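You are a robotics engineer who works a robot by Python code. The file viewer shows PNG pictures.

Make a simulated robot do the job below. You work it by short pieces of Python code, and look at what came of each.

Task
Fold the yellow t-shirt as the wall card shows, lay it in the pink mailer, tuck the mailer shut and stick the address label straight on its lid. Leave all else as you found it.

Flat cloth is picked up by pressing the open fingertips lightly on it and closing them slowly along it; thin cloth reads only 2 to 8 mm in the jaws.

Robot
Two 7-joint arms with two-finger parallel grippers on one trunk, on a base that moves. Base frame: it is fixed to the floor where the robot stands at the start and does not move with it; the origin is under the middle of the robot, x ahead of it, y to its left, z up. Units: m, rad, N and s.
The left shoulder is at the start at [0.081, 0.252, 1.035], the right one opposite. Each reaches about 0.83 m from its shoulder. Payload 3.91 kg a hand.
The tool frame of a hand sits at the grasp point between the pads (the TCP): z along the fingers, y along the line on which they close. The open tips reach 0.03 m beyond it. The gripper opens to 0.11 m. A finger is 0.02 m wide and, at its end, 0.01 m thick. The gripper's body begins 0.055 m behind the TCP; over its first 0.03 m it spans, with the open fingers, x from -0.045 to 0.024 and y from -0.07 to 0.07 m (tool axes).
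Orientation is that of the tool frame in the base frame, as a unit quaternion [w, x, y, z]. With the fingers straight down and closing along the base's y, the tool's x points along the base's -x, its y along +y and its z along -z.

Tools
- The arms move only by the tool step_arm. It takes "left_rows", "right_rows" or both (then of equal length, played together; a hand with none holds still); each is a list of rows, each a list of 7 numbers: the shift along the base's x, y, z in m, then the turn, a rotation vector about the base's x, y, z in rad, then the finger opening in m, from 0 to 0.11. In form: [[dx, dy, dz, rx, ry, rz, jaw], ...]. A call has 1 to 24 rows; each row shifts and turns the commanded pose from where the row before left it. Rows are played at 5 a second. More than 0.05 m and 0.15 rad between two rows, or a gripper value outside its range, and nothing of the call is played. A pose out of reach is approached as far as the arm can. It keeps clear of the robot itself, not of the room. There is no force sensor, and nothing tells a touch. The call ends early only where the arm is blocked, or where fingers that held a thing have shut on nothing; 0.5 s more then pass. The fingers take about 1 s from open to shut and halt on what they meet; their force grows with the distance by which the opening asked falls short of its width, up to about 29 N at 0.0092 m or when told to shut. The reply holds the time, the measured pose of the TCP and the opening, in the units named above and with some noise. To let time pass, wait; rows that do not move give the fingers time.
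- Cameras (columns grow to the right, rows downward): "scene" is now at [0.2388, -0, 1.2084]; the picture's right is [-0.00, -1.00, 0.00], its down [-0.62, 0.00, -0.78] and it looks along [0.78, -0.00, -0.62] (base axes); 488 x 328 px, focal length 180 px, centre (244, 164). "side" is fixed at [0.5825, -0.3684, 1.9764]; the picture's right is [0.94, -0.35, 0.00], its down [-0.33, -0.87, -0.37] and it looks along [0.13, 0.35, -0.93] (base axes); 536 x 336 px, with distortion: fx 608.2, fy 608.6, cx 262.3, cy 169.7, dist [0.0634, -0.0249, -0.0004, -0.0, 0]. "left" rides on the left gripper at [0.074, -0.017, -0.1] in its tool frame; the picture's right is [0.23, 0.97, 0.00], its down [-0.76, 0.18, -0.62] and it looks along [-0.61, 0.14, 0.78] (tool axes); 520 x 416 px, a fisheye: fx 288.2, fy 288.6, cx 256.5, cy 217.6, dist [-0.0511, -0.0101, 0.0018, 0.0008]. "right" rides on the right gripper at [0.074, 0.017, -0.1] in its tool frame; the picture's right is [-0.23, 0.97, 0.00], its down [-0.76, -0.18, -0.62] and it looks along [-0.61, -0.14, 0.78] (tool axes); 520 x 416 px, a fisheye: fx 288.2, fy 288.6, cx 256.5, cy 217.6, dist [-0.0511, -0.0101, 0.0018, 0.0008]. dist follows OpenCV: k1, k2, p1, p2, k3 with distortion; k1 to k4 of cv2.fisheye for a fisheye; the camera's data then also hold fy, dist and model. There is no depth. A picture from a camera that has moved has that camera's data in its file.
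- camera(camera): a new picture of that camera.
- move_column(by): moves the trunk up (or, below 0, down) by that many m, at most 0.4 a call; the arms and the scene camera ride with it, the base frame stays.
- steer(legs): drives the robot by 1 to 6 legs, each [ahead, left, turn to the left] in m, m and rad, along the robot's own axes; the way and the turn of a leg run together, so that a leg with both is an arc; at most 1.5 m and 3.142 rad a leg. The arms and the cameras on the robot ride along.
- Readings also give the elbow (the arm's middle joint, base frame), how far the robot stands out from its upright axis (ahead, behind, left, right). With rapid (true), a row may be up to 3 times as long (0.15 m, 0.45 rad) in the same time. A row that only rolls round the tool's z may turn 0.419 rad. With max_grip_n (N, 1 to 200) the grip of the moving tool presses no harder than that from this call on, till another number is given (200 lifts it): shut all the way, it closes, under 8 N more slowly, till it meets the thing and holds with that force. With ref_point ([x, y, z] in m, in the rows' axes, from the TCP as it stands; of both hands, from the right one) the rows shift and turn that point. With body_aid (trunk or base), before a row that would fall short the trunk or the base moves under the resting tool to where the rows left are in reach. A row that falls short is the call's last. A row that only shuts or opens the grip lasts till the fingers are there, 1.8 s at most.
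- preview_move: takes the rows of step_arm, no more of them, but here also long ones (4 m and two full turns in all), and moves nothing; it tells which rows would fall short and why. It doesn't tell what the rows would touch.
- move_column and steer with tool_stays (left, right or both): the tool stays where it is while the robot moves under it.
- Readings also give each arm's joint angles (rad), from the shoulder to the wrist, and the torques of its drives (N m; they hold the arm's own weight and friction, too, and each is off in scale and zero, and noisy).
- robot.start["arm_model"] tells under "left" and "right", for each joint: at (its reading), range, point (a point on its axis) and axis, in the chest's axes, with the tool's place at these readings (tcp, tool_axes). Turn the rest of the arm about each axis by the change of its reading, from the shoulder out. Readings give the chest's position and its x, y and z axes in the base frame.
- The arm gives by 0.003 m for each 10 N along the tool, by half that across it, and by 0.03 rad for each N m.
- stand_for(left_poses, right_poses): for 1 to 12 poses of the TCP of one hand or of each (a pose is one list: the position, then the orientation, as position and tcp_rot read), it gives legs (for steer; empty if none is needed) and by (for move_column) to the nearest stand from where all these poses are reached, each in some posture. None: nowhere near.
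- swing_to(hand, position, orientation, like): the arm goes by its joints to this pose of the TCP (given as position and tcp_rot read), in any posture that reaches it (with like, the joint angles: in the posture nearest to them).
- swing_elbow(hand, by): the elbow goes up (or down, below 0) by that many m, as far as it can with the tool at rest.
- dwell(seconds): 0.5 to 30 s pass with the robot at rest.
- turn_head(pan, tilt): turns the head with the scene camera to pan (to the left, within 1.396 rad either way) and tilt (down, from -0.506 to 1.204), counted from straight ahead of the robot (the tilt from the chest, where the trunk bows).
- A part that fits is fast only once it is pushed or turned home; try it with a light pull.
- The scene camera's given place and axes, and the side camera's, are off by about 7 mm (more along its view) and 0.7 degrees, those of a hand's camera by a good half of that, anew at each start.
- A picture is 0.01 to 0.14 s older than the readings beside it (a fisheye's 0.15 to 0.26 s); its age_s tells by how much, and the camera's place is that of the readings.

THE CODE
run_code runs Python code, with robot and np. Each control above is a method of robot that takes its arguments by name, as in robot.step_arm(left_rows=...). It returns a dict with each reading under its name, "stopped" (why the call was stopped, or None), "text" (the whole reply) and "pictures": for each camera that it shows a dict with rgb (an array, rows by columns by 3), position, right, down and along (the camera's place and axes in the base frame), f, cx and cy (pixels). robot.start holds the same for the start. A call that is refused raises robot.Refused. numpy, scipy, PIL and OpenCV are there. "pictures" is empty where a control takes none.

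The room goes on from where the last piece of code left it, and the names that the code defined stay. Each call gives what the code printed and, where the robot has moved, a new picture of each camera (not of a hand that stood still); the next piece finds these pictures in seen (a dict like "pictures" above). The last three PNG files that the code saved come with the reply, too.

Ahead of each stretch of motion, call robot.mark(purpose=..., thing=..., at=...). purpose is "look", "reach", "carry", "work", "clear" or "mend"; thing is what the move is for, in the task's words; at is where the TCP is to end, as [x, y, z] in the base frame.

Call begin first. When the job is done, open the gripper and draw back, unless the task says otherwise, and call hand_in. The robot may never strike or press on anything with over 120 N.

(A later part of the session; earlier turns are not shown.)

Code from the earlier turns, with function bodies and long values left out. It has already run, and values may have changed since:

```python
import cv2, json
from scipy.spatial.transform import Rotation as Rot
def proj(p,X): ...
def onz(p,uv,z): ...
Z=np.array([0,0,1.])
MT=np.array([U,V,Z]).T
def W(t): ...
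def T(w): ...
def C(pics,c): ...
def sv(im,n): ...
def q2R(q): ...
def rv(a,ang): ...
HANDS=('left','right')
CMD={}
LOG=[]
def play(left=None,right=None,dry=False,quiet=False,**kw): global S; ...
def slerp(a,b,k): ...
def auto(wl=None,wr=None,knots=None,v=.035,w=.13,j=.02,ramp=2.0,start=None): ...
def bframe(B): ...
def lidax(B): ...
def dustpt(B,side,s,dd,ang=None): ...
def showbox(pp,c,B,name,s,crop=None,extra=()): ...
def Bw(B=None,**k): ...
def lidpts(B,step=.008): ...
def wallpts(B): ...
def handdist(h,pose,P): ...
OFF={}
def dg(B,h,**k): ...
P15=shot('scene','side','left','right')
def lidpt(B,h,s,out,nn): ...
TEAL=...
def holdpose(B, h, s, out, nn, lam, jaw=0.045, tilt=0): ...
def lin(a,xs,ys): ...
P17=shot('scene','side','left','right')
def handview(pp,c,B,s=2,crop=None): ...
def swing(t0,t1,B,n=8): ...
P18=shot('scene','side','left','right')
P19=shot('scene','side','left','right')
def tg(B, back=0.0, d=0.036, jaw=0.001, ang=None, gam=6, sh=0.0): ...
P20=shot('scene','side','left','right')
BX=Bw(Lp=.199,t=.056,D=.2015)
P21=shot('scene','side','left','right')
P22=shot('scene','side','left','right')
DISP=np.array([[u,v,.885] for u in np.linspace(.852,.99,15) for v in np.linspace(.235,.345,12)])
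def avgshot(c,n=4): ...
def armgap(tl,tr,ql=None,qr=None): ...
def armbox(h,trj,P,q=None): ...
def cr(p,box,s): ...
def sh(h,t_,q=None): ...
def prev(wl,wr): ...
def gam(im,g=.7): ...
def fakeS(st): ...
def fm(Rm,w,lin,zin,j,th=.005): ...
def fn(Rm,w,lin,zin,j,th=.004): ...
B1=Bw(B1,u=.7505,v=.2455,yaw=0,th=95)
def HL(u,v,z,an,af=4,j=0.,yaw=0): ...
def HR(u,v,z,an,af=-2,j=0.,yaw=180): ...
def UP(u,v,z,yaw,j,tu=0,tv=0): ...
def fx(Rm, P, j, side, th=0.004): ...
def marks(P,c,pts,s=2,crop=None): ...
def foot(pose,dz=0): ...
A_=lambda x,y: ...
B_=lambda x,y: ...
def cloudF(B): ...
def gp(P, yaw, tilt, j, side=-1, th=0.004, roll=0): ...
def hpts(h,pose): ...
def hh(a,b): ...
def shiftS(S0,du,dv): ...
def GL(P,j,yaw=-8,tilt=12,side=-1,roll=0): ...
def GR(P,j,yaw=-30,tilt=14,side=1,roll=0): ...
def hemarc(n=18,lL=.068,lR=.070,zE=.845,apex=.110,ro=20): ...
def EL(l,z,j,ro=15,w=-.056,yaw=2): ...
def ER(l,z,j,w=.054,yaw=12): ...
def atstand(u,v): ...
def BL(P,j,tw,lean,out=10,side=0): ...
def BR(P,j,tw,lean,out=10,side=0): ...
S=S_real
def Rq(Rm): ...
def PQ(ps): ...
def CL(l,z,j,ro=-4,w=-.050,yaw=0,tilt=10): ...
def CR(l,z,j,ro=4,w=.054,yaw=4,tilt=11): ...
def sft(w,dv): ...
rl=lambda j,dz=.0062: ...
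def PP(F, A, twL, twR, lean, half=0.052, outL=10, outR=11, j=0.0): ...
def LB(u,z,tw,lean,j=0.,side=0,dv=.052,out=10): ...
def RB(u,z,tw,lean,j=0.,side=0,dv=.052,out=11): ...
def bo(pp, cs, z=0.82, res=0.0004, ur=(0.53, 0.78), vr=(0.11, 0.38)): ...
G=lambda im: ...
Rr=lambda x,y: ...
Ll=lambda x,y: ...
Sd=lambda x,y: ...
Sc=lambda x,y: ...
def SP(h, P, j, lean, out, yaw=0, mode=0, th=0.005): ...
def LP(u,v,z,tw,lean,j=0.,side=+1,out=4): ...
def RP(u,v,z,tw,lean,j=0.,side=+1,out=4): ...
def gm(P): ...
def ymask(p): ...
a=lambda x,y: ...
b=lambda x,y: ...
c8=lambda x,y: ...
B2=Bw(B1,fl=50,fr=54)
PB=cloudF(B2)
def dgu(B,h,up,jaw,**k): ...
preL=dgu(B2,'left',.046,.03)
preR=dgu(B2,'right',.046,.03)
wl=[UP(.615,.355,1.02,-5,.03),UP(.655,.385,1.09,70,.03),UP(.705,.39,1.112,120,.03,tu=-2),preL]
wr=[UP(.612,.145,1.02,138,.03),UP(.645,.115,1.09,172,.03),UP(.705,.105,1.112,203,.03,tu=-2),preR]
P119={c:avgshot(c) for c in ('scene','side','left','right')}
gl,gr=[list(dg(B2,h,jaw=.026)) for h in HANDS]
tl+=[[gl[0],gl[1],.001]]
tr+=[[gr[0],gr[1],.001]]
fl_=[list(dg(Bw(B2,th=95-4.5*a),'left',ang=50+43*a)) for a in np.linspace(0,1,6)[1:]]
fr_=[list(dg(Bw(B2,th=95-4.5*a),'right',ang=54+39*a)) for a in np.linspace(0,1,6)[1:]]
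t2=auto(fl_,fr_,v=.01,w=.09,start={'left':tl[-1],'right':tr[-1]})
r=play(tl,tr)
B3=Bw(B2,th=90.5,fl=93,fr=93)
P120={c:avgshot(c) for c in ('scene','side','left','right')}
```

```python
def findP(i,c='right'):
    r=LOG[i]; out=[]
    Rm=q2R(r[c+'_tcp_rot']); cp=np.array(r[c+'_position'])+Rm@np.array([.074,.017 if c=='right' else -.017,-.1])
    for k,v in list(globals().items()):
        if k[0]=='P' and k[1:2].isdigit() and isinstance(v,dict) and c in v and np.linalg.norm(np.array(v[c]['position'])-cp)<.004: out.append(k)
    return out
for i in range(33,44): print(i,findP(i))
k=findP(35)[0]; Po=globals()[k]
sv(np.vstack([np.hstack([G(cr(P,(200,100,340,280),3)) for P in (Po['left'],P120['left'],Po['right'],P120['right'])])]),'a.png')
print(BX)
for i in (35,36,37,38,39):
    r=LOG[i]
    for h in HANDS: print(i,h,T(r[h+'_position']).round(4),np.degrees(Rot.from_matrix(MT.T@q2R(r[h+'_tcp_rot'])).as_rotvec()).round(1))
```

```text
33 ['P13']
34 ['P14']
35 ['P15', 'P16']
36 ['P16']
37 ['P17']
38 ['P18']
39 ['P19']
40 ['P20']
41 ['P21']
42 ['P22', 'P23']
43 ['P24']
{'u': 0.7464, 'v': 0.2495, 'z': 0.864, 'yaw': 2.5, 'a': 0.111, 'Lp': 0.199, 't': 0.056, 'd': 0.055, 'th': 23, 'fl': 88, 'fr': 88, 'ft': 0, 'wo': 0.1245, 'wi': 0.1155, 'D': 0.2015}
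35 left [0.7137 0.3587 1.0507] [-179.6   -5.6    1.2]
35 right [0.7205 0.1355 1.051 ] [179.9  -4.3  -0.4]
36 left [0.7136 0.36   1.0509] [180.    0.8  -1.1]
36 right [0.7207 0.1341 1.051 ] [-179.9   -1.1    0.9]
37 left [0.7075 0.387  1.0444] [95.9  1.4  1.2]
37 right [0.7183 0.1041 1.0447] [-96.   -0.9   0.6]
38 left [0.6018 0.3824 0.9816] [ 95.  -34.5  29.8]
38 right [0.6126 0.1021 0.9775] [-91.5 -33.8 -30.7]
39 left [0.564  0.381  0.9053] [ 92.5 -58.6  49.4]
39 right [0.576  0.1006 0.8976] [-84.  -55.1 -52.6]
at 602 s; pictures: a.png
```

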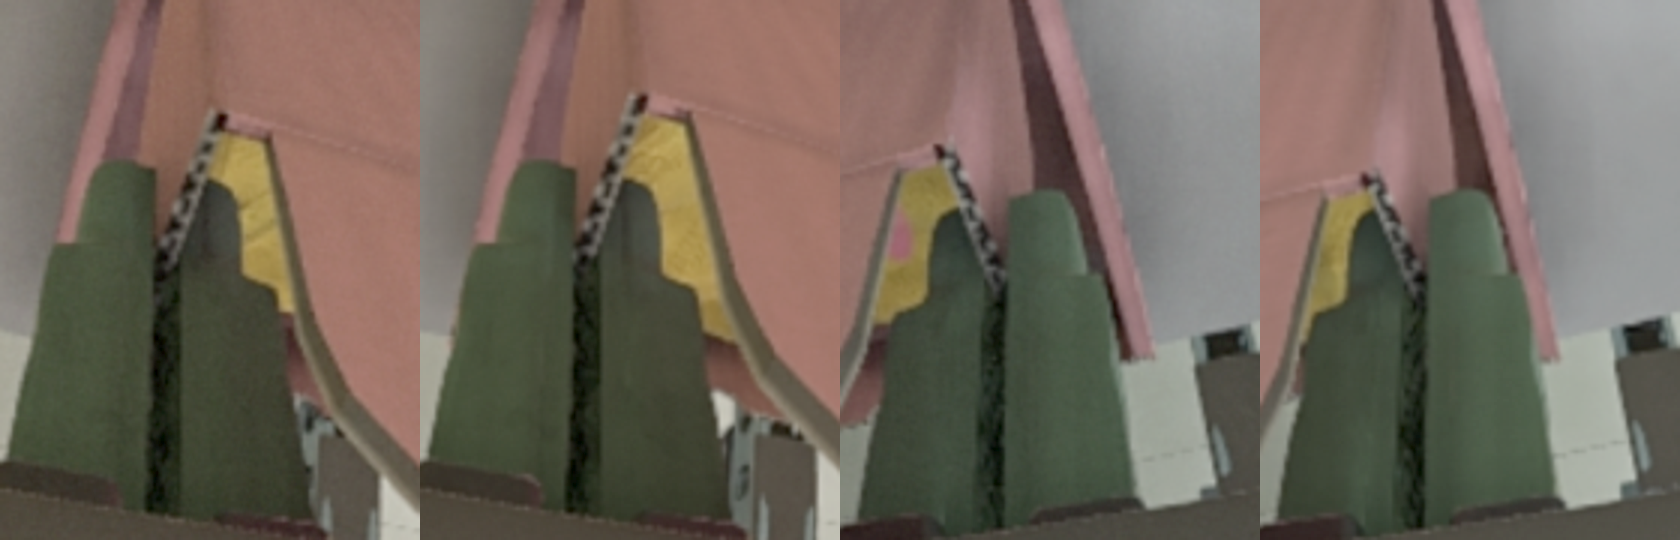

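```python
for nm,P,r,px in (('old',P15,LOG[35],{'left':(200+219/3,100+118/3),'right':(200+(943-840)/3,100+152/3)}),('new',P120,S,{'left':(200+(639-420)/3,100+100/3),'right':(200+(1372-1260)/3,100+178/3)})):
    for h in HANDS:
        X=T(onz(C(P,h),np.array(px[h])-.5,.864+.1915)); p=T(r[h+'_position']); print(nm,h,X.round(4),'tcp',p.round(4),'d',(X-p).round(4))
print(dustpt(B3,'left',.1915,0),dustpt(B3,'right',.1915,0))
sv(np.vstack([np.hstack([G(P[c]['rgb']) for P in (P17,P18,P19)]) for c in HANDS]),'a.png')
sv(np.hstack([G(P['right']['rgb']) for P in (P20,P21,P22)]),'b.png')
sv(np.hstack([cr(P['side'],(130,60,400,330),2) for P in (P19,P21,P22)]),'c.png')
```

```text
old left [0.7478 0.3596 1.0555] tcp [0.7137 0.3587 1.0507] d [0.0341 0.0009 0.0048]
old right [0.755  0.1342 1.0555] tcp [0.7205 0.1355 1.051 ] d [ 0.0345 -0.0013  0.0045]
new left [0.7483 0.357  1.0555] tcp [0.7125 0.3559 1.0519] d [0.0358 0.0011 0.0036]
new right [0.7475 0.1314 1.0555] tcp [0.7167 0.1329 1.0515] d [ 0.0308 -0.0015  0.004 ]
[0.7522 0.3565 1.0555] [0.7522 0.1345 1.0555]
at 602 s; pictures: a.png, b.png, c.png
```

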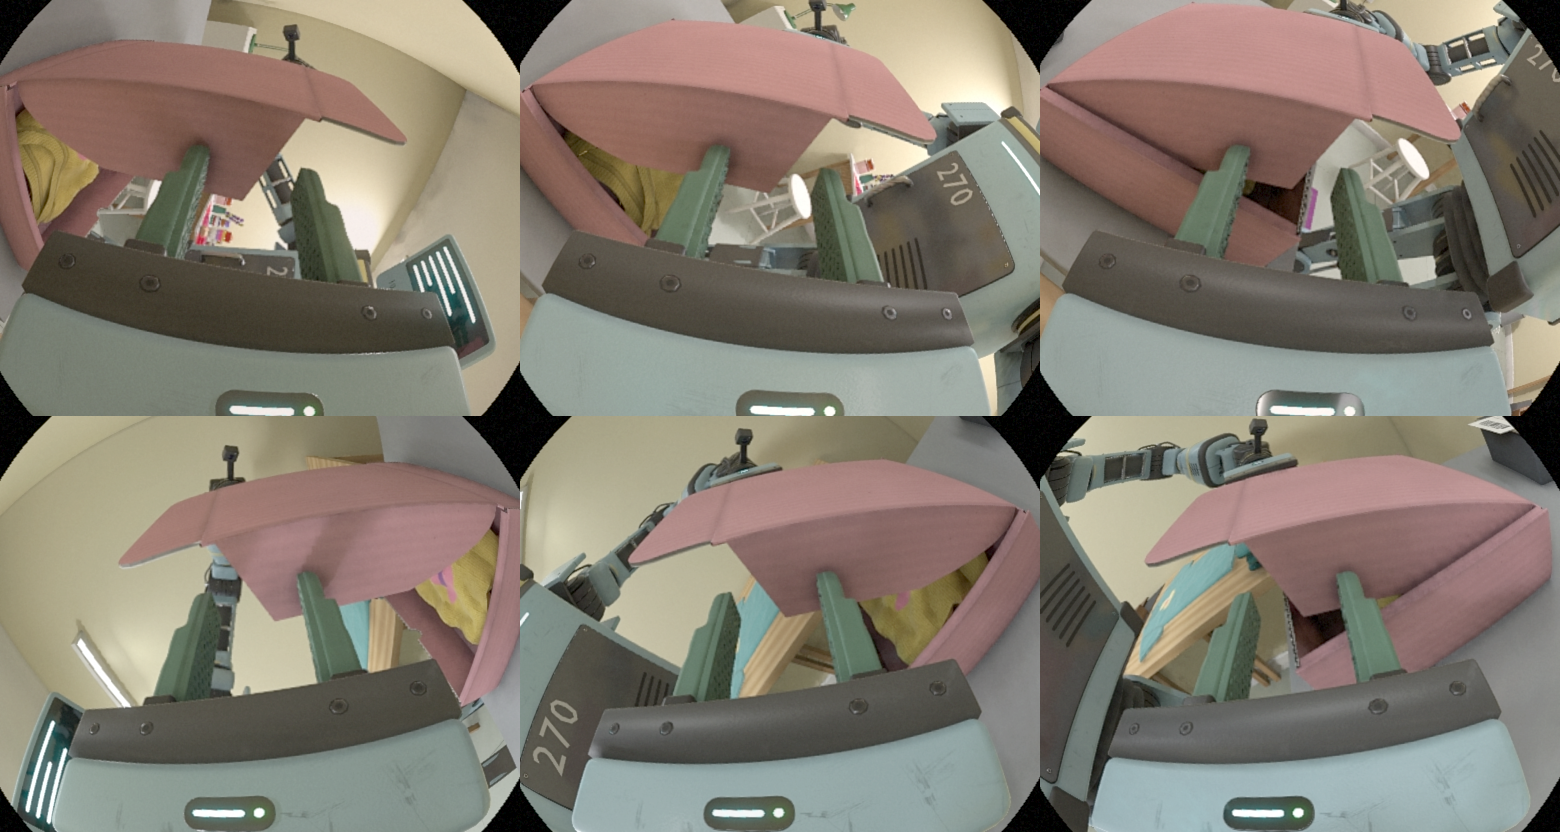

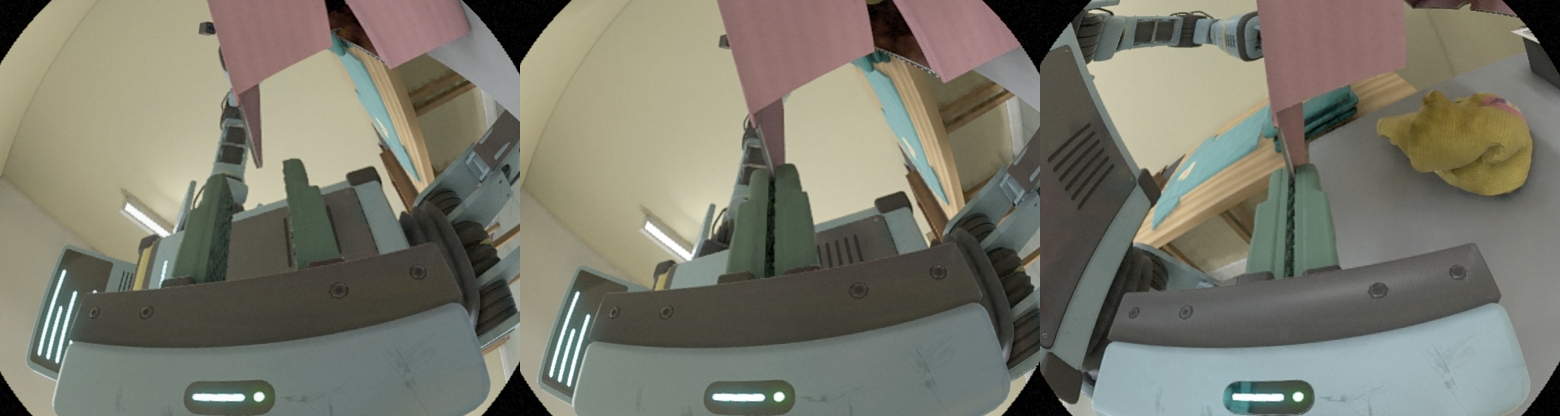

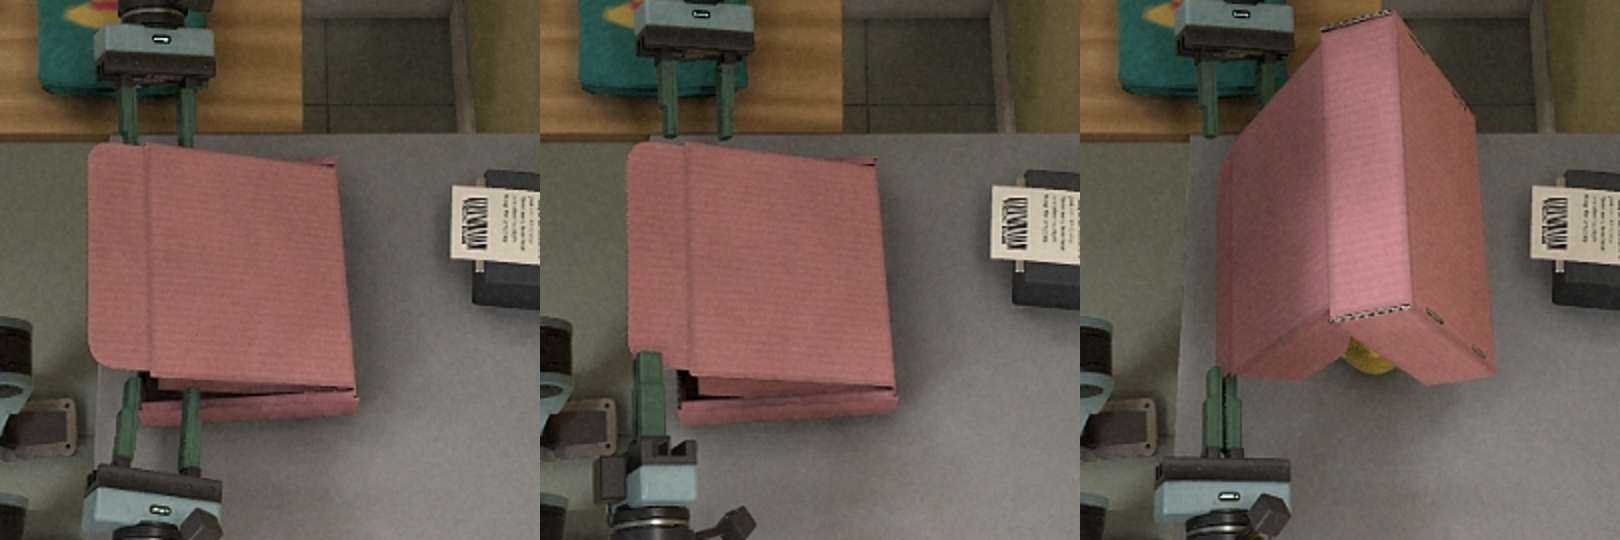

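```python
OFF0={h:OFF[h].copy() for h in HANDS}
OFF['right']=np.array([.001,-.0045,0.]); NN={'left':.038,'right':.0362}
lean={h:[list(holdpose(B3,h,lin(l,[0,84],[.1565,.1549]),lin(l,[0,84],[-.0002,-.001]),NN[h],l,jaw=lin(l,[0,5,40,84],[.004,.016,.045,.045]))) for l in (2,8,18,30,42,56,70,84)] for h in HANDS}
sw=swing(90.5,48,B3,n=5); sw2=swing(48,22,B3,n=4)
wl=lean['left']+[list(x) for x in sw['left']]; wr=lean['right']+[list(x) for x in sw['right']]
print(CMD['left'][0],lean['left'][0][0],CMD['right'][0],lean['right'][0][0])
t1=auto(lean['left'],lean['right'],v=.02,w=.11,j=.008)
t2=auto([list(x) for x in sw['left']],[list(x) for x in sw['right']],v=.02,w=.09,start={'left':t1[0][-1],'right':t1[1][-1]})
print(len(t1[0]),len(t2[0]))
print(prev(wl+[list(x) for x in sw2['left']],wr+[list(x) for x in sw2['right']]))
sh('left',t1[0]+t2[0]); sh('right',t1[1]+t2[1])
Pk,Pd=lidpts(B3)
for a_,b_ in zip(*t1): print(handdist('left',a_,np.vstack([Pk,Pd['left']])),handdist('right',b_,np.vstack([Pk,Pd['right']])),a_[2].round(3))
print(sw2['left'][-1][0],sw2['right'][-1][0])
```

```text
[0.7123 0.3548 1.0513] [0.712  0.3532 1.0508] [0.7171 0.132  1.0513] [0.7167 0.1336 1.0508]
17 11
every row is in reach
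   left 28 err 0.0001 mg 0.59 (row 0 j3) step 0.12 q [ 1.05  1.24 -1.36  1.89 -0.32  0.91 -1.12]
   right 28 err 0.0001 mg 0.37 (row 0 j6) step 0.13 q [ 0.47  0.8  -0.72  2.07 -1.1   0.67 -0.49]
[0.0025 0.0012 0.0141 0.0408] [ 0.0051 -0.0015  0.0094  0.0453] 0.004
[0.0069 0.0017 0.0166 0.0404] [0.0057 0.0027 0.012  0.045 ] 0.01
[0.013  0.0018 0.0166 0.0425] [0.0056 0.0088 0.012  0.0473] 0.018
[0.016  0.0019 0.0166 0.0466] [0.0055 0.0119 0.012  0.0517] 0.023
[0.0185 0.0019 0.0167 0.0518] [0.0056 0.014  0.0121 0.0571] 0.027
[0.0213 0.0018 0.0173 0.0576] [0.0055 0.0165 0.0135 0.0631] 0.032
[0.0236 0.0016 0.0195 0.0638] [0.0054 0.019  0.0171 0.0695] 0.037
[0.0255 0.0016 0.0229 0.0704] [0.0052 0.0213 0.0218 0.0759] 0.041
[0.0271 0.0015 0.0275 0.0768] [0.0053 0.0233 0.0274 0.0824] 0.045
[0.0257 0.0011 0.033  0.0841] [0.0049 0.022  0.0338 0.0897] 0.045
[0.0239 0.0012 0.0397 0.0922] [0.0051 0.0203 0.0413 0.0978] 0.045
[0.0225 0.0012 0.0472 0.0998] [0.0051 0.0191 0.0492 0.1053] 0.045
[0.0212 0.0011 0.0551 0.1054] [0.005  0.0182 0.0576 0.1108] 0.045
[0.0203 0.001  0.0633 0.1088] [0.005  0.0175 0.0661 0.1142] 0.045
[0.0195 0.0009 0.0711 0.1123] [0.0049 0.0171 0.0742 0.1177] 0.045
[0.0191 0.0009 0.0777 0.1147] [0.0048 0.017  0.081  0.1201] 0.045
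[0.0189 0.0009 0.0813 0.1157] [0.0048 0.0171 0.0846 0.1211] 0.045
[0.5709 0.3828 0.9021] [0.5727 0.1047 0.8992]
at 602 s; pictures: scene, side
```

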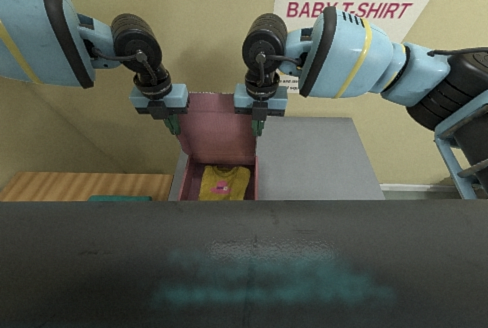

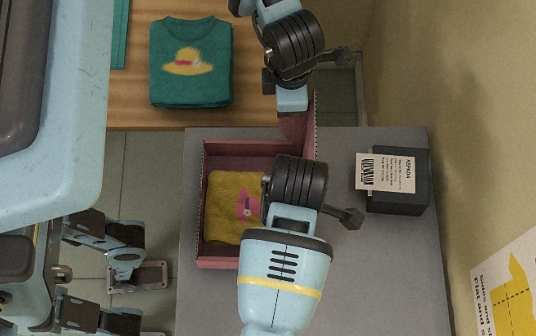

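```python
robot.mark(purpose='work',thing='pink mailer, bring the lid down',at=[float(x) for x in W(sw2['left'][-1][0])])
play(t1[0]+t2[0],t1[1]+t2[1])
B4=Bw(B3,th=48,fl=96,fr=96)
P121={c:avgshot(c) for c in ('scene','side','left','right')}
sv(np.hstack([G(handview(P121,'left',B4,2,crop=(0,0,400,300))),G(handview(P121,'right',B4,2,crop=(120,0,520,300)))]),'a.png')
showbox(P121,'side',B4,'b.png',4,crop=(150,70,400,310))
```

```text
left [0.6035 0.3841 0.9748] off [-0.2  1.6  0.4] rot [-0.1 -0.2  0.3] gap 0.0447 q [ 1.04  1.24 -1.36  1.89 -0.31  0.91 -1.12] tau [9.87, 5.85, 6.91, 1.95, 0.8, 0.1, -0.08] elb [0.38 0.72 1.14]
right [0.6052 0.1048 0.9737] off [-0.4 -0.1  0.2] rot [ 0.2 -0.3 -0.5] gap 0.0447 q [ 0.46  0.8  -0.72  2.08 -1.1   0.66 -0.5 ] tau [10.08, 6.47, 1.81, 4.85, 0.31, -0.36, 0.09] elb [ 0.39 -0.31  1.  ]
at 608 s; pictures: scene, right, left, side, a.png, b.png
```

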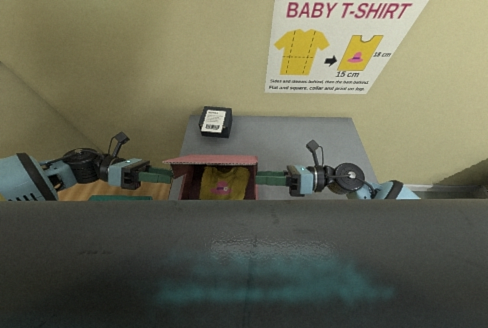

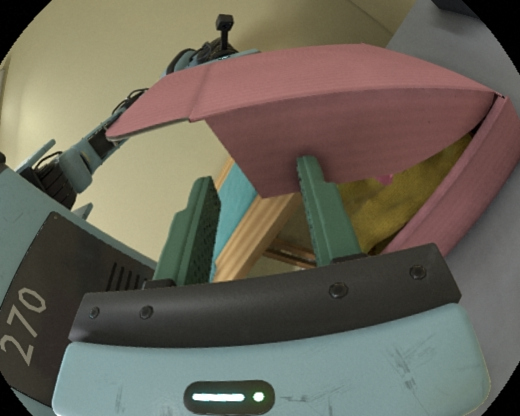

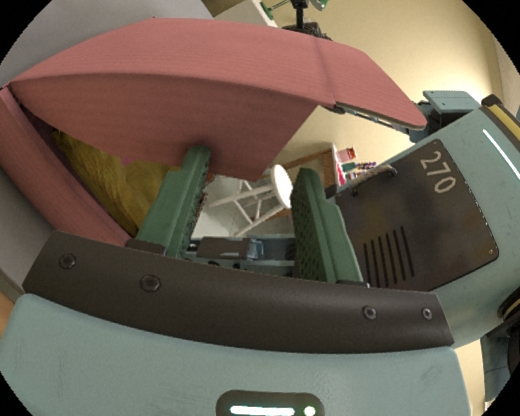

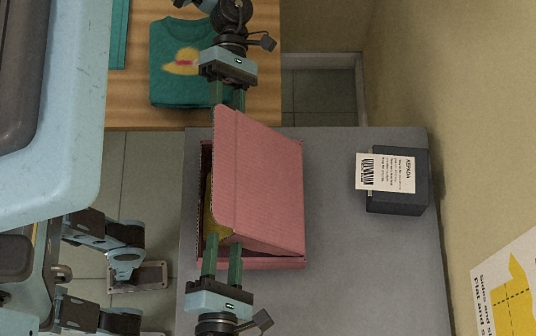

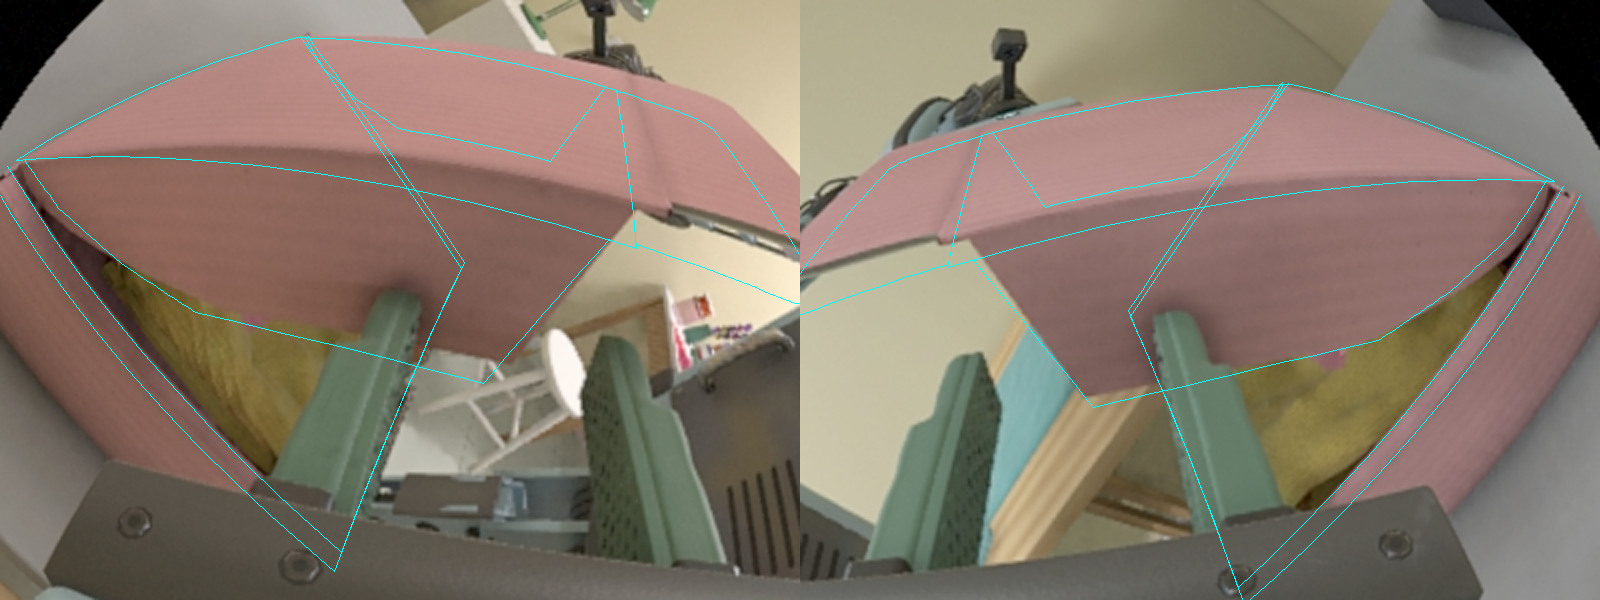

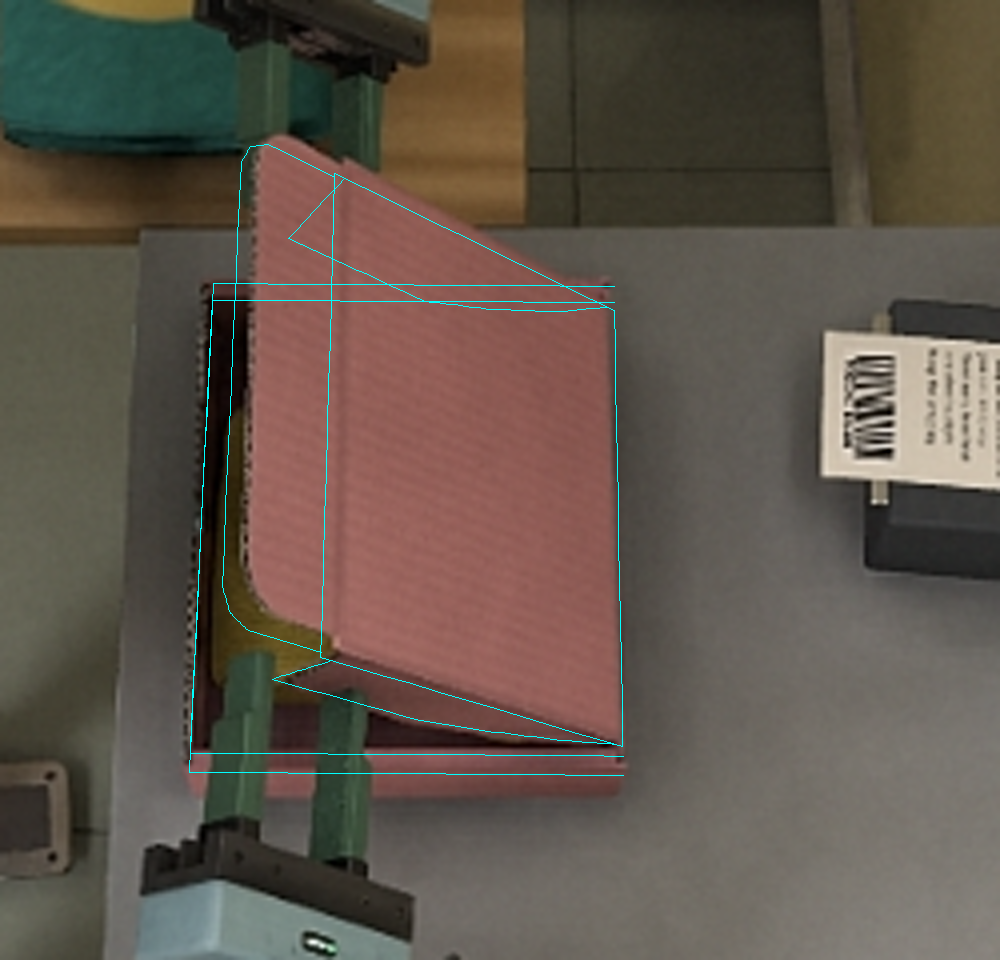

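```python
t3=auto([list(x) for x in sw2['left']],[list(x) for x in sw2['right']],v=.016,w=.08)
print(min(handdist('left',a,wallpts(B3)).min() for a in t3[0]),min(handdist('right',a,wallpts(B3)).min() for a in t3[1]),min(handdist('left',a,TEAL).min() for a in t3[0]))
play(*t3)
B5=Bw(B3,th=24.5,fl=92,fr=92)
P122={c:avgshot(c) for c in ('scene','side','left','right')}
sv(np.hstack([G(handview(P122,'left',B5,2,crop=(0,0,400,300))),G(handview(P122,'right',B5,2,crop=(120,0,520,300)))]),'a.png')
showbox(P122,'side',B5,'b.png',4,crop=(150,70,400,310))
```

```text
0.0101 0.0111 0.0247
left [0.5704 0.3843 0.9027] off [-0.5  1.5  0.6] rot [-0.  -0.2  0.3] gap 0.0447 q [ 0.83  1.22 -1.31  1.88 -0.4   0.8  -1.68] tau [7.7, 6.55, 5.96, 2.81, 0.67, 0.16, -0.05] elb [0.36 0.72 1.12]
right [0.5722 0.1047 0.8997] off [-0.4  0.   0.5] rot [ 0.2 -0.3 -0.2] gap 0.0448 q [ 0.22  0.69 -0.63  1.97 -1.13  0.72 -1.18] tau [7.46, 5.93, 0.98, 5.84, 0.5, -0.04, 0.11] elb [ 0.33 -0.29  0.96]
at 610 s; pictures: scene, right, left, side, a.png, b.png
```

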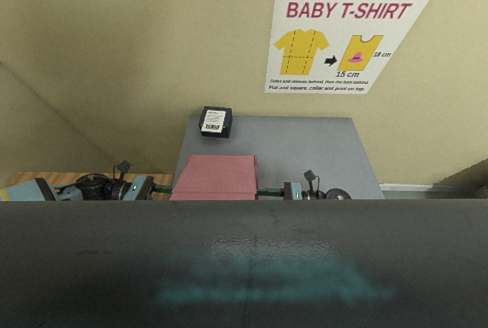

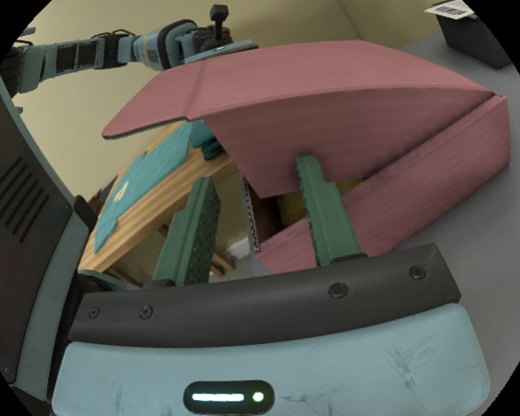

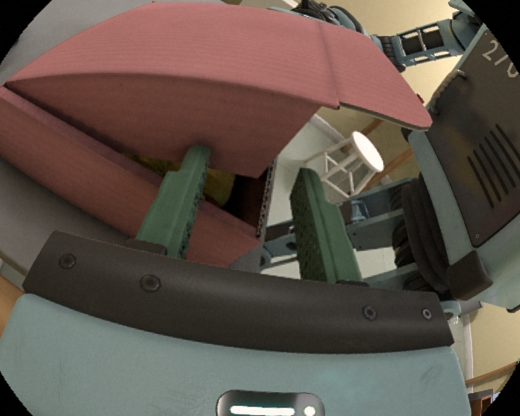

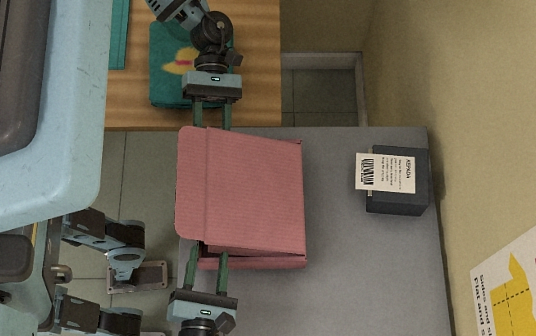

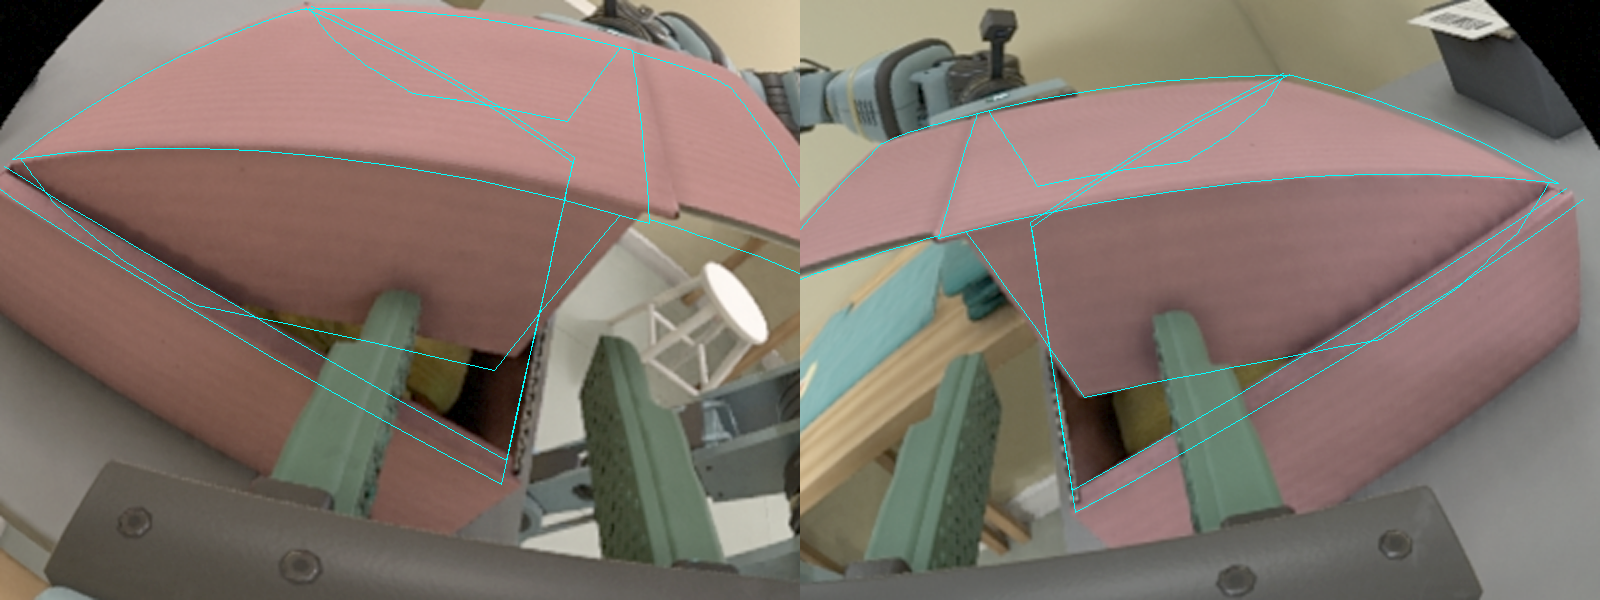

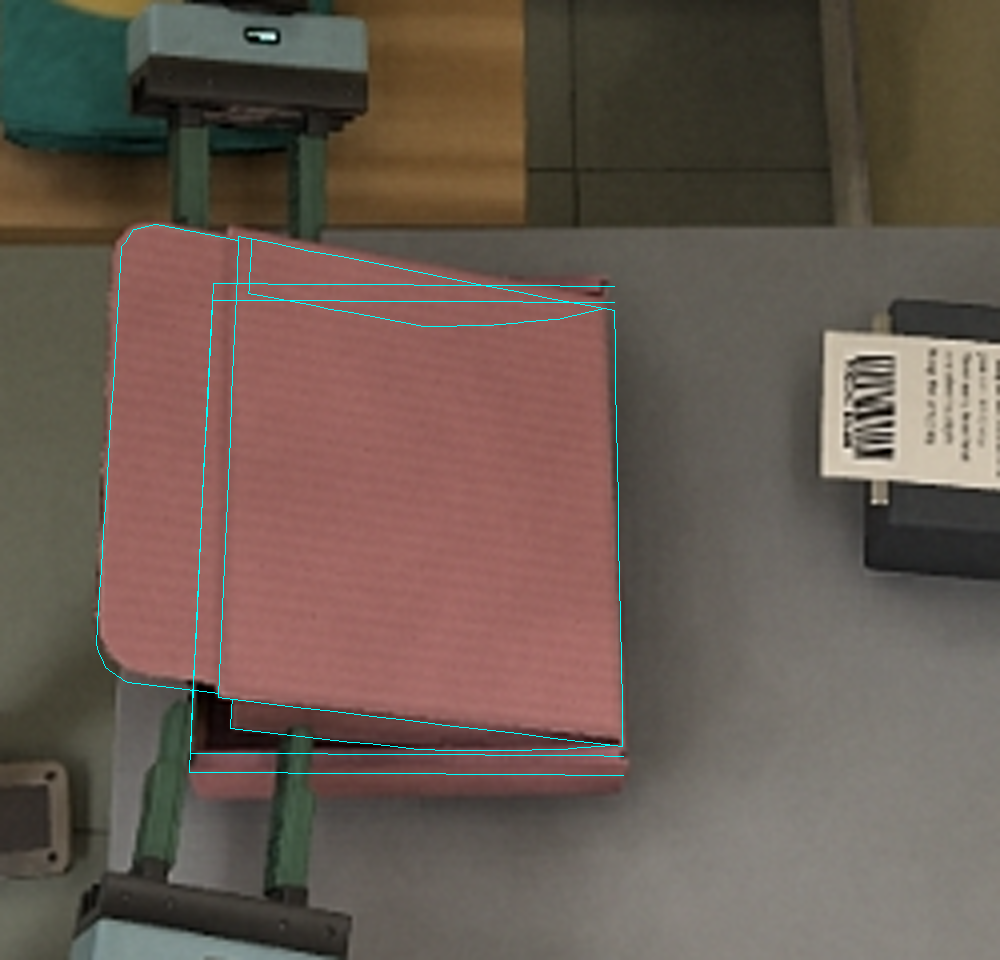

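```python
def grid(p,box,s,step=10):
    im=G(cr(p,box,s)).copy()
    for x in range((box[0]//step+1)*step,box[2],step):
        X=int((x-box[0]+.5)*s); cv2.line(im,(X,0),(X,8),(255,255,0),1); cv2.putText(im,str(x),(X-12,20),0,.38,(255,255,0),1)
    for y in range((box[1]//step+1)*step,box[3],step):
        Y=int((y-box[1]+.5)*s); cv2.line(im,(0,Y),(8,Y),(255,255,0),1); cv2.putText(im,str(y),(10,Y+4),0,.38,(255,255,0),1)
    return im
sv(np.hstack([grid(P122['left'],(230,70,440,260),4),grid(P122['right'],(90,70,280,260),4)]),'a.png')
sv(np.hstack([grid(P122['left'],(0,50,80,130),5),grid(P122['right'],(440,60,520,140),5),grid(P122['left'],(120,0,200,80),5),grid(P122['right'],(320,10,400,90),5)]),'b.png')
sv(grid(P122['side'],(165,115,320,280),6),'c.png')
```

```text
at 610 s; pictures: a.png, b.png, c.png
```

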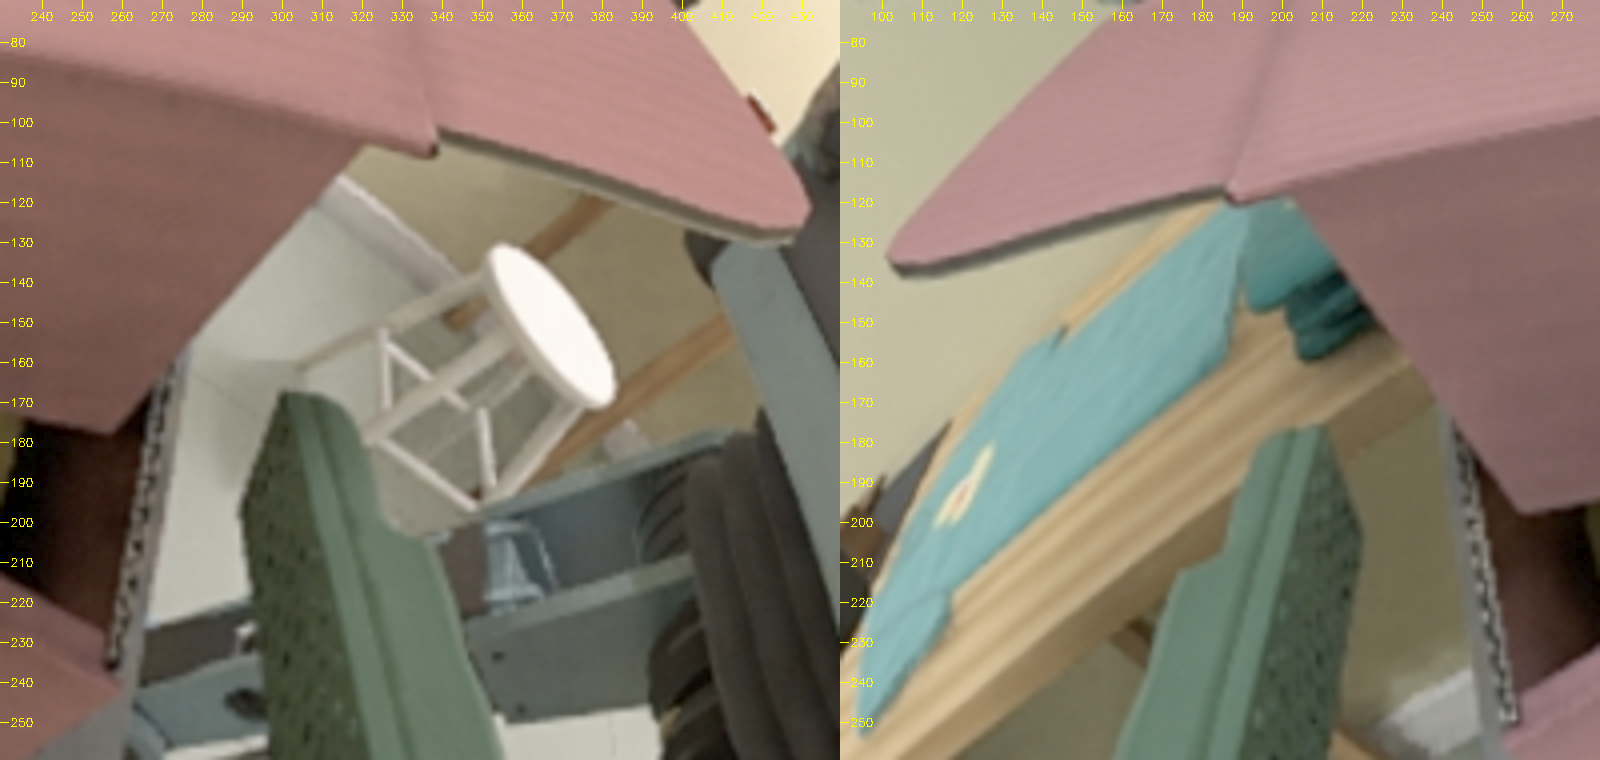

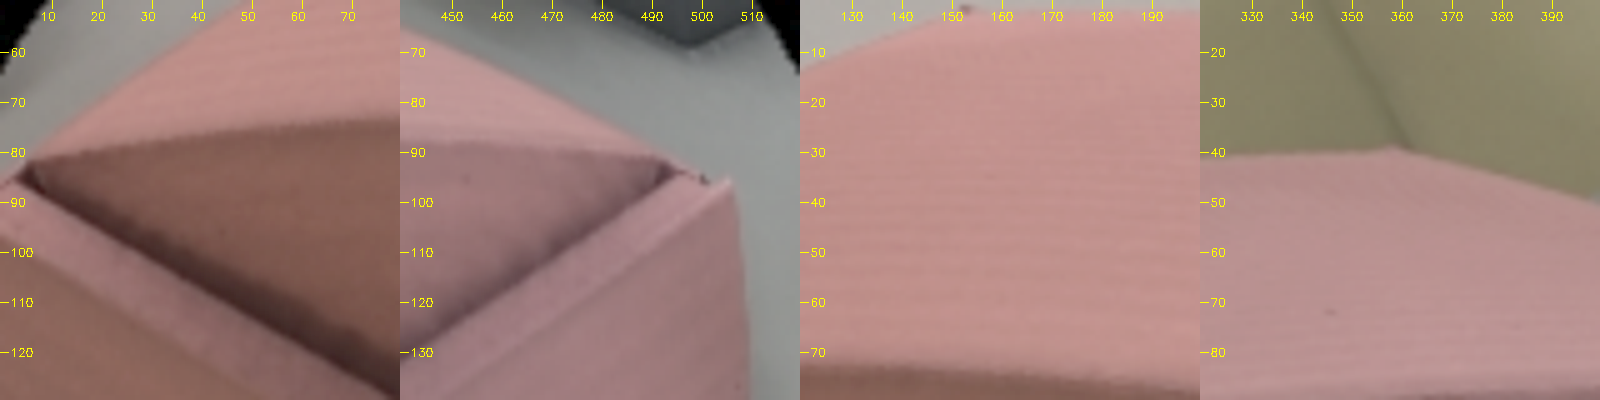

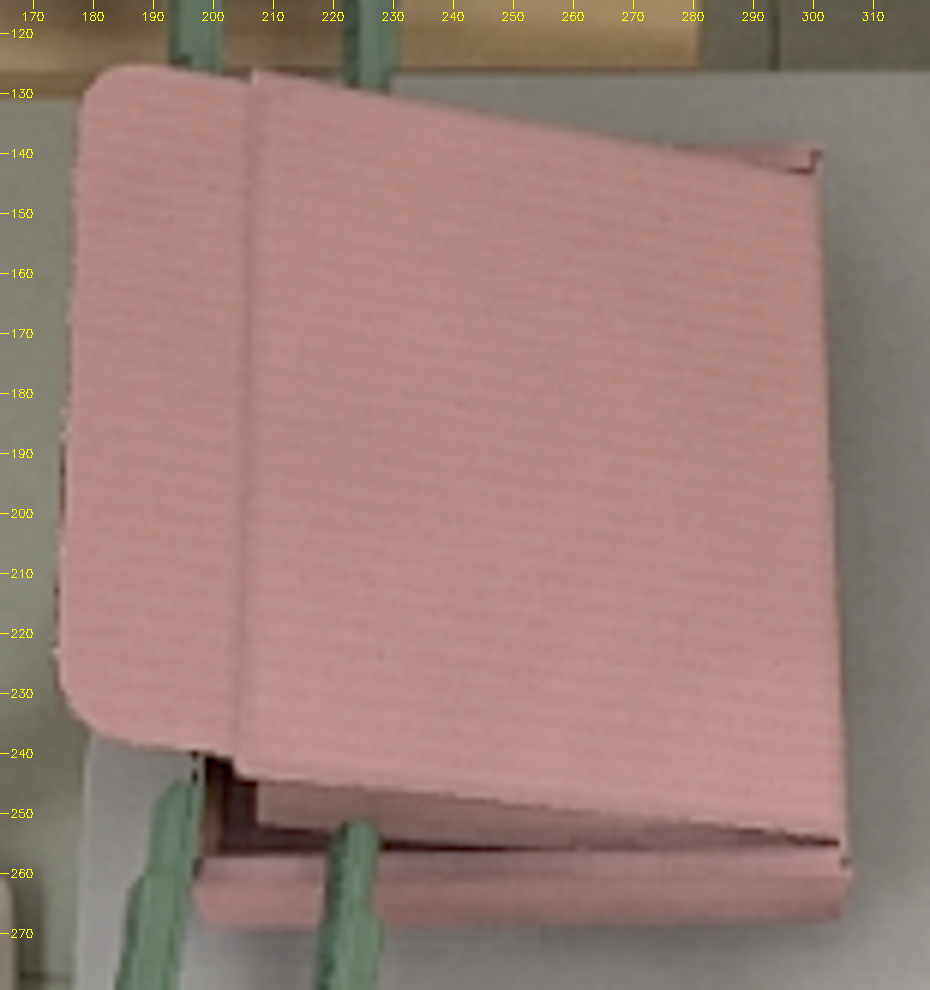

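```python
from scipy.optimize import least_squares
def feat(B,n,h,g):
    o,Rb=bframe(B); sg=1 if h=='left' else -1
    return {'crease':lambda:lidpt(B,h,B['Lp'],0,0),'dtop':lambda:dustpt(B,h,g['s1'],.002),'dlow':lambda:dustpt(B,h,g['s2'],g['d2']),'hinge':lambda:lidpt(B,h,0,0,0),
      'frim':lambda:o+Rb@[-B['D'],sg*B['wi'],g['zr']],'fout':lambda:o+Rb@[-B['D']-.001,sg*B['wo'],g['zr']],'bout':lambda:o+Rb@[.0015,sg*B['wo'],g['zr']]}[n]()
obs=[('side','crease','left',(206.6,126.3)),('side','crease','right',(203.8,243.5)),('side','bout','left',(301.5,139.7)),('side','bout','right',(306.5,259.8)),('side','fout','right',(197.3,260.5)),('side','hinge','left',(300.5,143.5)),('side','hinge','right',(304.8,254.5)),
('left','crease','left',(338,107.5)),('left','dtop','left',(321,105.5)),('left','dlow','left',(257,178)),('left','frim','left',(257,236)),('left','hinge','left',(5,82)),
('right','crease','right',(188,119)),('right','dtop','right',(202.5,119)),('right','dlow','right',(259.5,197.5)),('right','frim','right',(257,250)),('right','hinge','right',(494,92.5)),('right','bout','right',(505.5,95.5)),('right','hinge','left',(359,39.5))]
cams={c:C(P122,c) for c in('side','left','right')}
def unpack(x):
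    B=Bw(B5,u=x[0],v=x[1],yaw=x[2],th=x[3],Lp=x[4],D=x[5],a=x[6],fl=x[17],fr=x[18]); g=dict(s1=x[7],s2=x[8],d2=x[9],zr=x[10]); off={'side':np.zeros(3),'left':x[11:14],'right':x[14:17]}; return B,g,off
x0=np.array([.749,.248,1,24.5,.199,.2015,.111,.191,.171,.055,0,0,0,0,0,-.0045,0,94,94]); sd=np.array([.01,.01,3,3,.002,.002,.002,.003,.004,.003,.002,.004,.004,.003,.004,.004,.003,4,4])
def res(x):
    B,g,off=unpack(x); r=[(proj(cams[c],W(feat(B,n,h,g)+off[c]))-np.array(px))/(.6 if c=='side' else 1.2) for c,n,h,px in obs]
    return np.r_[np.ravel(r),(x-x0)/sd]
f=least_squares(res,x0,x_scale=sd); B6,g6,off6=unpack(f.x); print({k:round(v,4) for k,v in B6.items()},{k:round(v,4) for k,v in g6.items()},off6); print(res(f.x)[:2*len(obs)].reshape(-1,2).round(1).tolist())
cov=np.linalg.inv(f.jac.T@f.jac); print('sd D-Lp',np.sqrt(cov[4,4]+cov[5,5]-2*cov[4,5]))
```

```text
{'u': np.float64(0.7479), 'v': np.float64(0.2515), 'z': 0.864, 'yaw': np.float64(1.2188), 'a': np.float64(0.1122), 'Lp': np.float64(0.1992), 't': 0.056, 'd': 0.055, 'th': np.float64(25.4134), 'fl': np.float64(96.7912), 'fr': np.float64(92.501), 'ft': 0, 'wo': 0.1245, 'wi': 0.1155, 'D': np.float64(0.2014)} {'s1': np.float64(0.1923), 's2': np.float64(0.1735), 'd2': np.float64(0.055), 'zr': np.float64(-0.0015)} {'side': array([0., 0., 0.]), 'left': array([-0.0001, -0.0006,  0.003 ]), 'right': array([-0.0006, -0.0049, -0.0022])}
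[[0.9, 0.2], [1.2, -0.8], [-0.8, -1.7], [-0.7, 0.9], [-1.4, 2.3], [0.1, 0.7], [0.4, -1.4], [0.1, 0.6], [-0.4, 1.5], [-0.1, 0.1], [1.2, -3.2], [-2.3, -0.0], [-0.9, -0.7], [-0.0, -0.6], [-0.0, -0.1], [-0.5, -1.9], [-0.3, -0.2], [0.8, 4.0], [1.0, 0.4]]
sd D-Lp 0.000663517754112927
at 610 s; pictures: none, as the robot has not moved
```

```python
B6=Bw(B6,fl=90,fr=90); B6={k:float(v) for k,v in B6.items()}
OFF['left']=off6['left'].copy(); OFF['right']=off6['right'].copy()
def hold(B,lam=34.5,sig=48,j=.075,yy=.03,gapb=.0015,gapl=.001,off=None):
    o,Rb=bframe(B); s_=np.radians(sig); z0=np.array([0,-np.cos(s_),-np.sin(s_)]); y0=np.array([-1.,0,0]); Rl=rv([0,1,0],np.radians(lam))@np.array([np.cross(y0,z0),y0,z0]).T
    th=np.radians(B['th']); xf=.0015+gapb; xn=xf+Rl[0,1]*j; zn=-xn*np.tan(th)+(.0015+gapl)/np.cos(th)
    Rm=Rb@Rl; c=o+Rb@np.array([xn,yy,zn])
    return [c-Rm@np.array([-.01,j/2,.03])+(OFF['left'] if off is None else off),Rm,j]
def lidonly(B): return lidpts(B,.004)[0]
LABEL=np.array([[u,v,.868] for u in np.linspace(.852,.965,12) for v in np.linspace(.26,.345,10)])
TAB=np.array([[u,v,.8] for u in np.arange(.505,1.0,.01) for v in np.arange(-.3,.43,.01)])
for sig in(40,48,55,62):
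  for th in(25.4,14.5):
    B_=Bw(B6,th=th); a=hold(B_,sig=sig,off=0*Z if False else np.zeros(3)); w=a[0]-.19*a[1][:,2]
    print(sig,th,a[0].round(3),'lid',handdist('left',a,lidonly(B_)),'wall',handdist('left',a,wallpts(B_)),'disp',handdist('left',a,np.vstack([DISP,LABEL])).min(),'tab',handdist('left',a,TAB).min(),'reach',np.linalg.norm(w-[.29,.415,1.231]).round(3))
```

```text
40 25.4 [0.734 0.298 0.896] lid [0.0029 0.0091 0.0205 0.1241] wall [0.0671 0.0078 0.019  0.1233] disp 0.0433 tab 0.0467 reach 0.562
40 14.5 [0.734 0.298 0.883] lid [0.003  0.0165 0.0107 0.1131] wall [0.0598 0.0039 0.0085 0.1123] disp 0.0359 tab 0.0339 reach 0.568
48 25.4 [0.735 0.294 0.897] lid [0.0029 0.0091 0.0317 0.1292] wall [0.0671 0.0078 0.0309 0.1284] disp 0.0433 tab 0.0467 reach 0.566
48 14.5 [0.735 0.294 0.884] lid [0.003  0.0165 0.0211 0.1182] wall [0.0598 0.0039 0.0203 0.1174] disp 0.0358 tab 0.0339 reach 0.571
55 25.4 [0.736 0.29  0.898] lid [0.0029 0.0091 0.0417 0.1311] wall [0.0671 0.0078 0.0407 0.1303] disp 0.0432 tab 0.0467 reach 0.57
55 14.5 [0.736 0.29  0.886] lid [0.003  0.0165 0.0311 0.1201] wall [0.0598 0.0039 0.0301 0.1193] disp 0.0357 tab 0.0339 reach 0.575
62 25.4 [0.737 0.287 0.899] lid [0.0029 0.0091 0.0507 0.1305] wall [0.0671 0.0078 0.0498 0.1297] disp 0.0432 tab 0.0467 reach 0.575
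62 14.5 [0.737 0.287 0.886] lid [0.003  0.0165 0.0401 0.1195] wall [0.0598 0.0039 0.0392 0.1187] disp 0.0356 tab 0.0339 reach 0.579
at 610 s; pictures: none, as the robot has not moved
```

```python
HK=dict(sig=52,yy=.015)
hl=hold(B6,gapb=.006,gapl=.007,**HK)
c0=CMD['left']; 
def mix(a,b,k,dp=(0,0,0),j=None): return [a[0]*(1-k)+b[0]*k+np.array(dp),slerp(a[1],b[1],k),a[2]*(1-k)+b[2]*k if j is None else j]
wl=[[c0[0]+[.002,.022,.005],c0[1],c0[2]],[np.array([.615,.405,.945]),slerp(c0[1],hl[1],.35),.055],[np.array([.69,.355,.957]),slerp(c0[1],hl[1],.75),.07],[hl[0]+[.006,.012,.028],hl[1],hl[2]],hl]
c1=CMD['right']; pg=list(tg(B6,back=.036,d=.038,jaw=.03,ang=0,gam=2))
wr=[[c1[0]+[0,-.022,.003],c1[1],c1[2]],mix(c1,pg,.4,(0,-.022,-.003)),mix(c1,pg,.8,(0,-.012,0)),[pg[0]+[0,-.006,0],pg[1],pg[2]],pg]
print(pg[0],prev(wl,wr))
tl,tr=auto(wl,wr,v=.028,w=.13); print(len(tl)); sh('left',tl); sh('right',tr)
PB=np.vstack([cloudF(B6),lidonly(B6)])
print(np.array([handdist('left',a,PB+OFF['left']) for a in tl]).min(1)); print(np.array([handdist('right',a,PB+OFF['right']) for a in tr]).min(1))
print(armbox('left',tl,np.vstack([PB,DISP,LABEL,TEAL])).min(),min(handdist('left',a,np.vstack([DISP,LABEL,TEAL])).min() for a in tl))
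```

```text
[0.5367 0.0839 0.9635] every row is in reach
16
   left 16 err 0.0001 mg 0.59 (row 13 j6) step 0.14 q [ 1.43  0.46 -1.51  1.12 -0.95  1.38 -0.91]
   right 16 err 0.0000 mg 0.39 (row 15 j4) step 0.11 q [ 0.39  0.96 -0.86  2.12 -0.67  0.66  0.2 ]
[0.0011 0.0147 0.0157 0.0125 0.0121 0.0165 0.0163 0.0137 0.0206 0.0264 0.0307 0.0322 0.0293 0.0221 0.009  0.0089]
[0.01   0.0206 0.0231 0.0252 0.027  0.0276 0.0275 0.0272 0.0275 0.0279 0.028  0.028  0.0286 0.0301 0.0301 0.0248]
0.06 0.0253
at 610 s; pictures: scene, side
```

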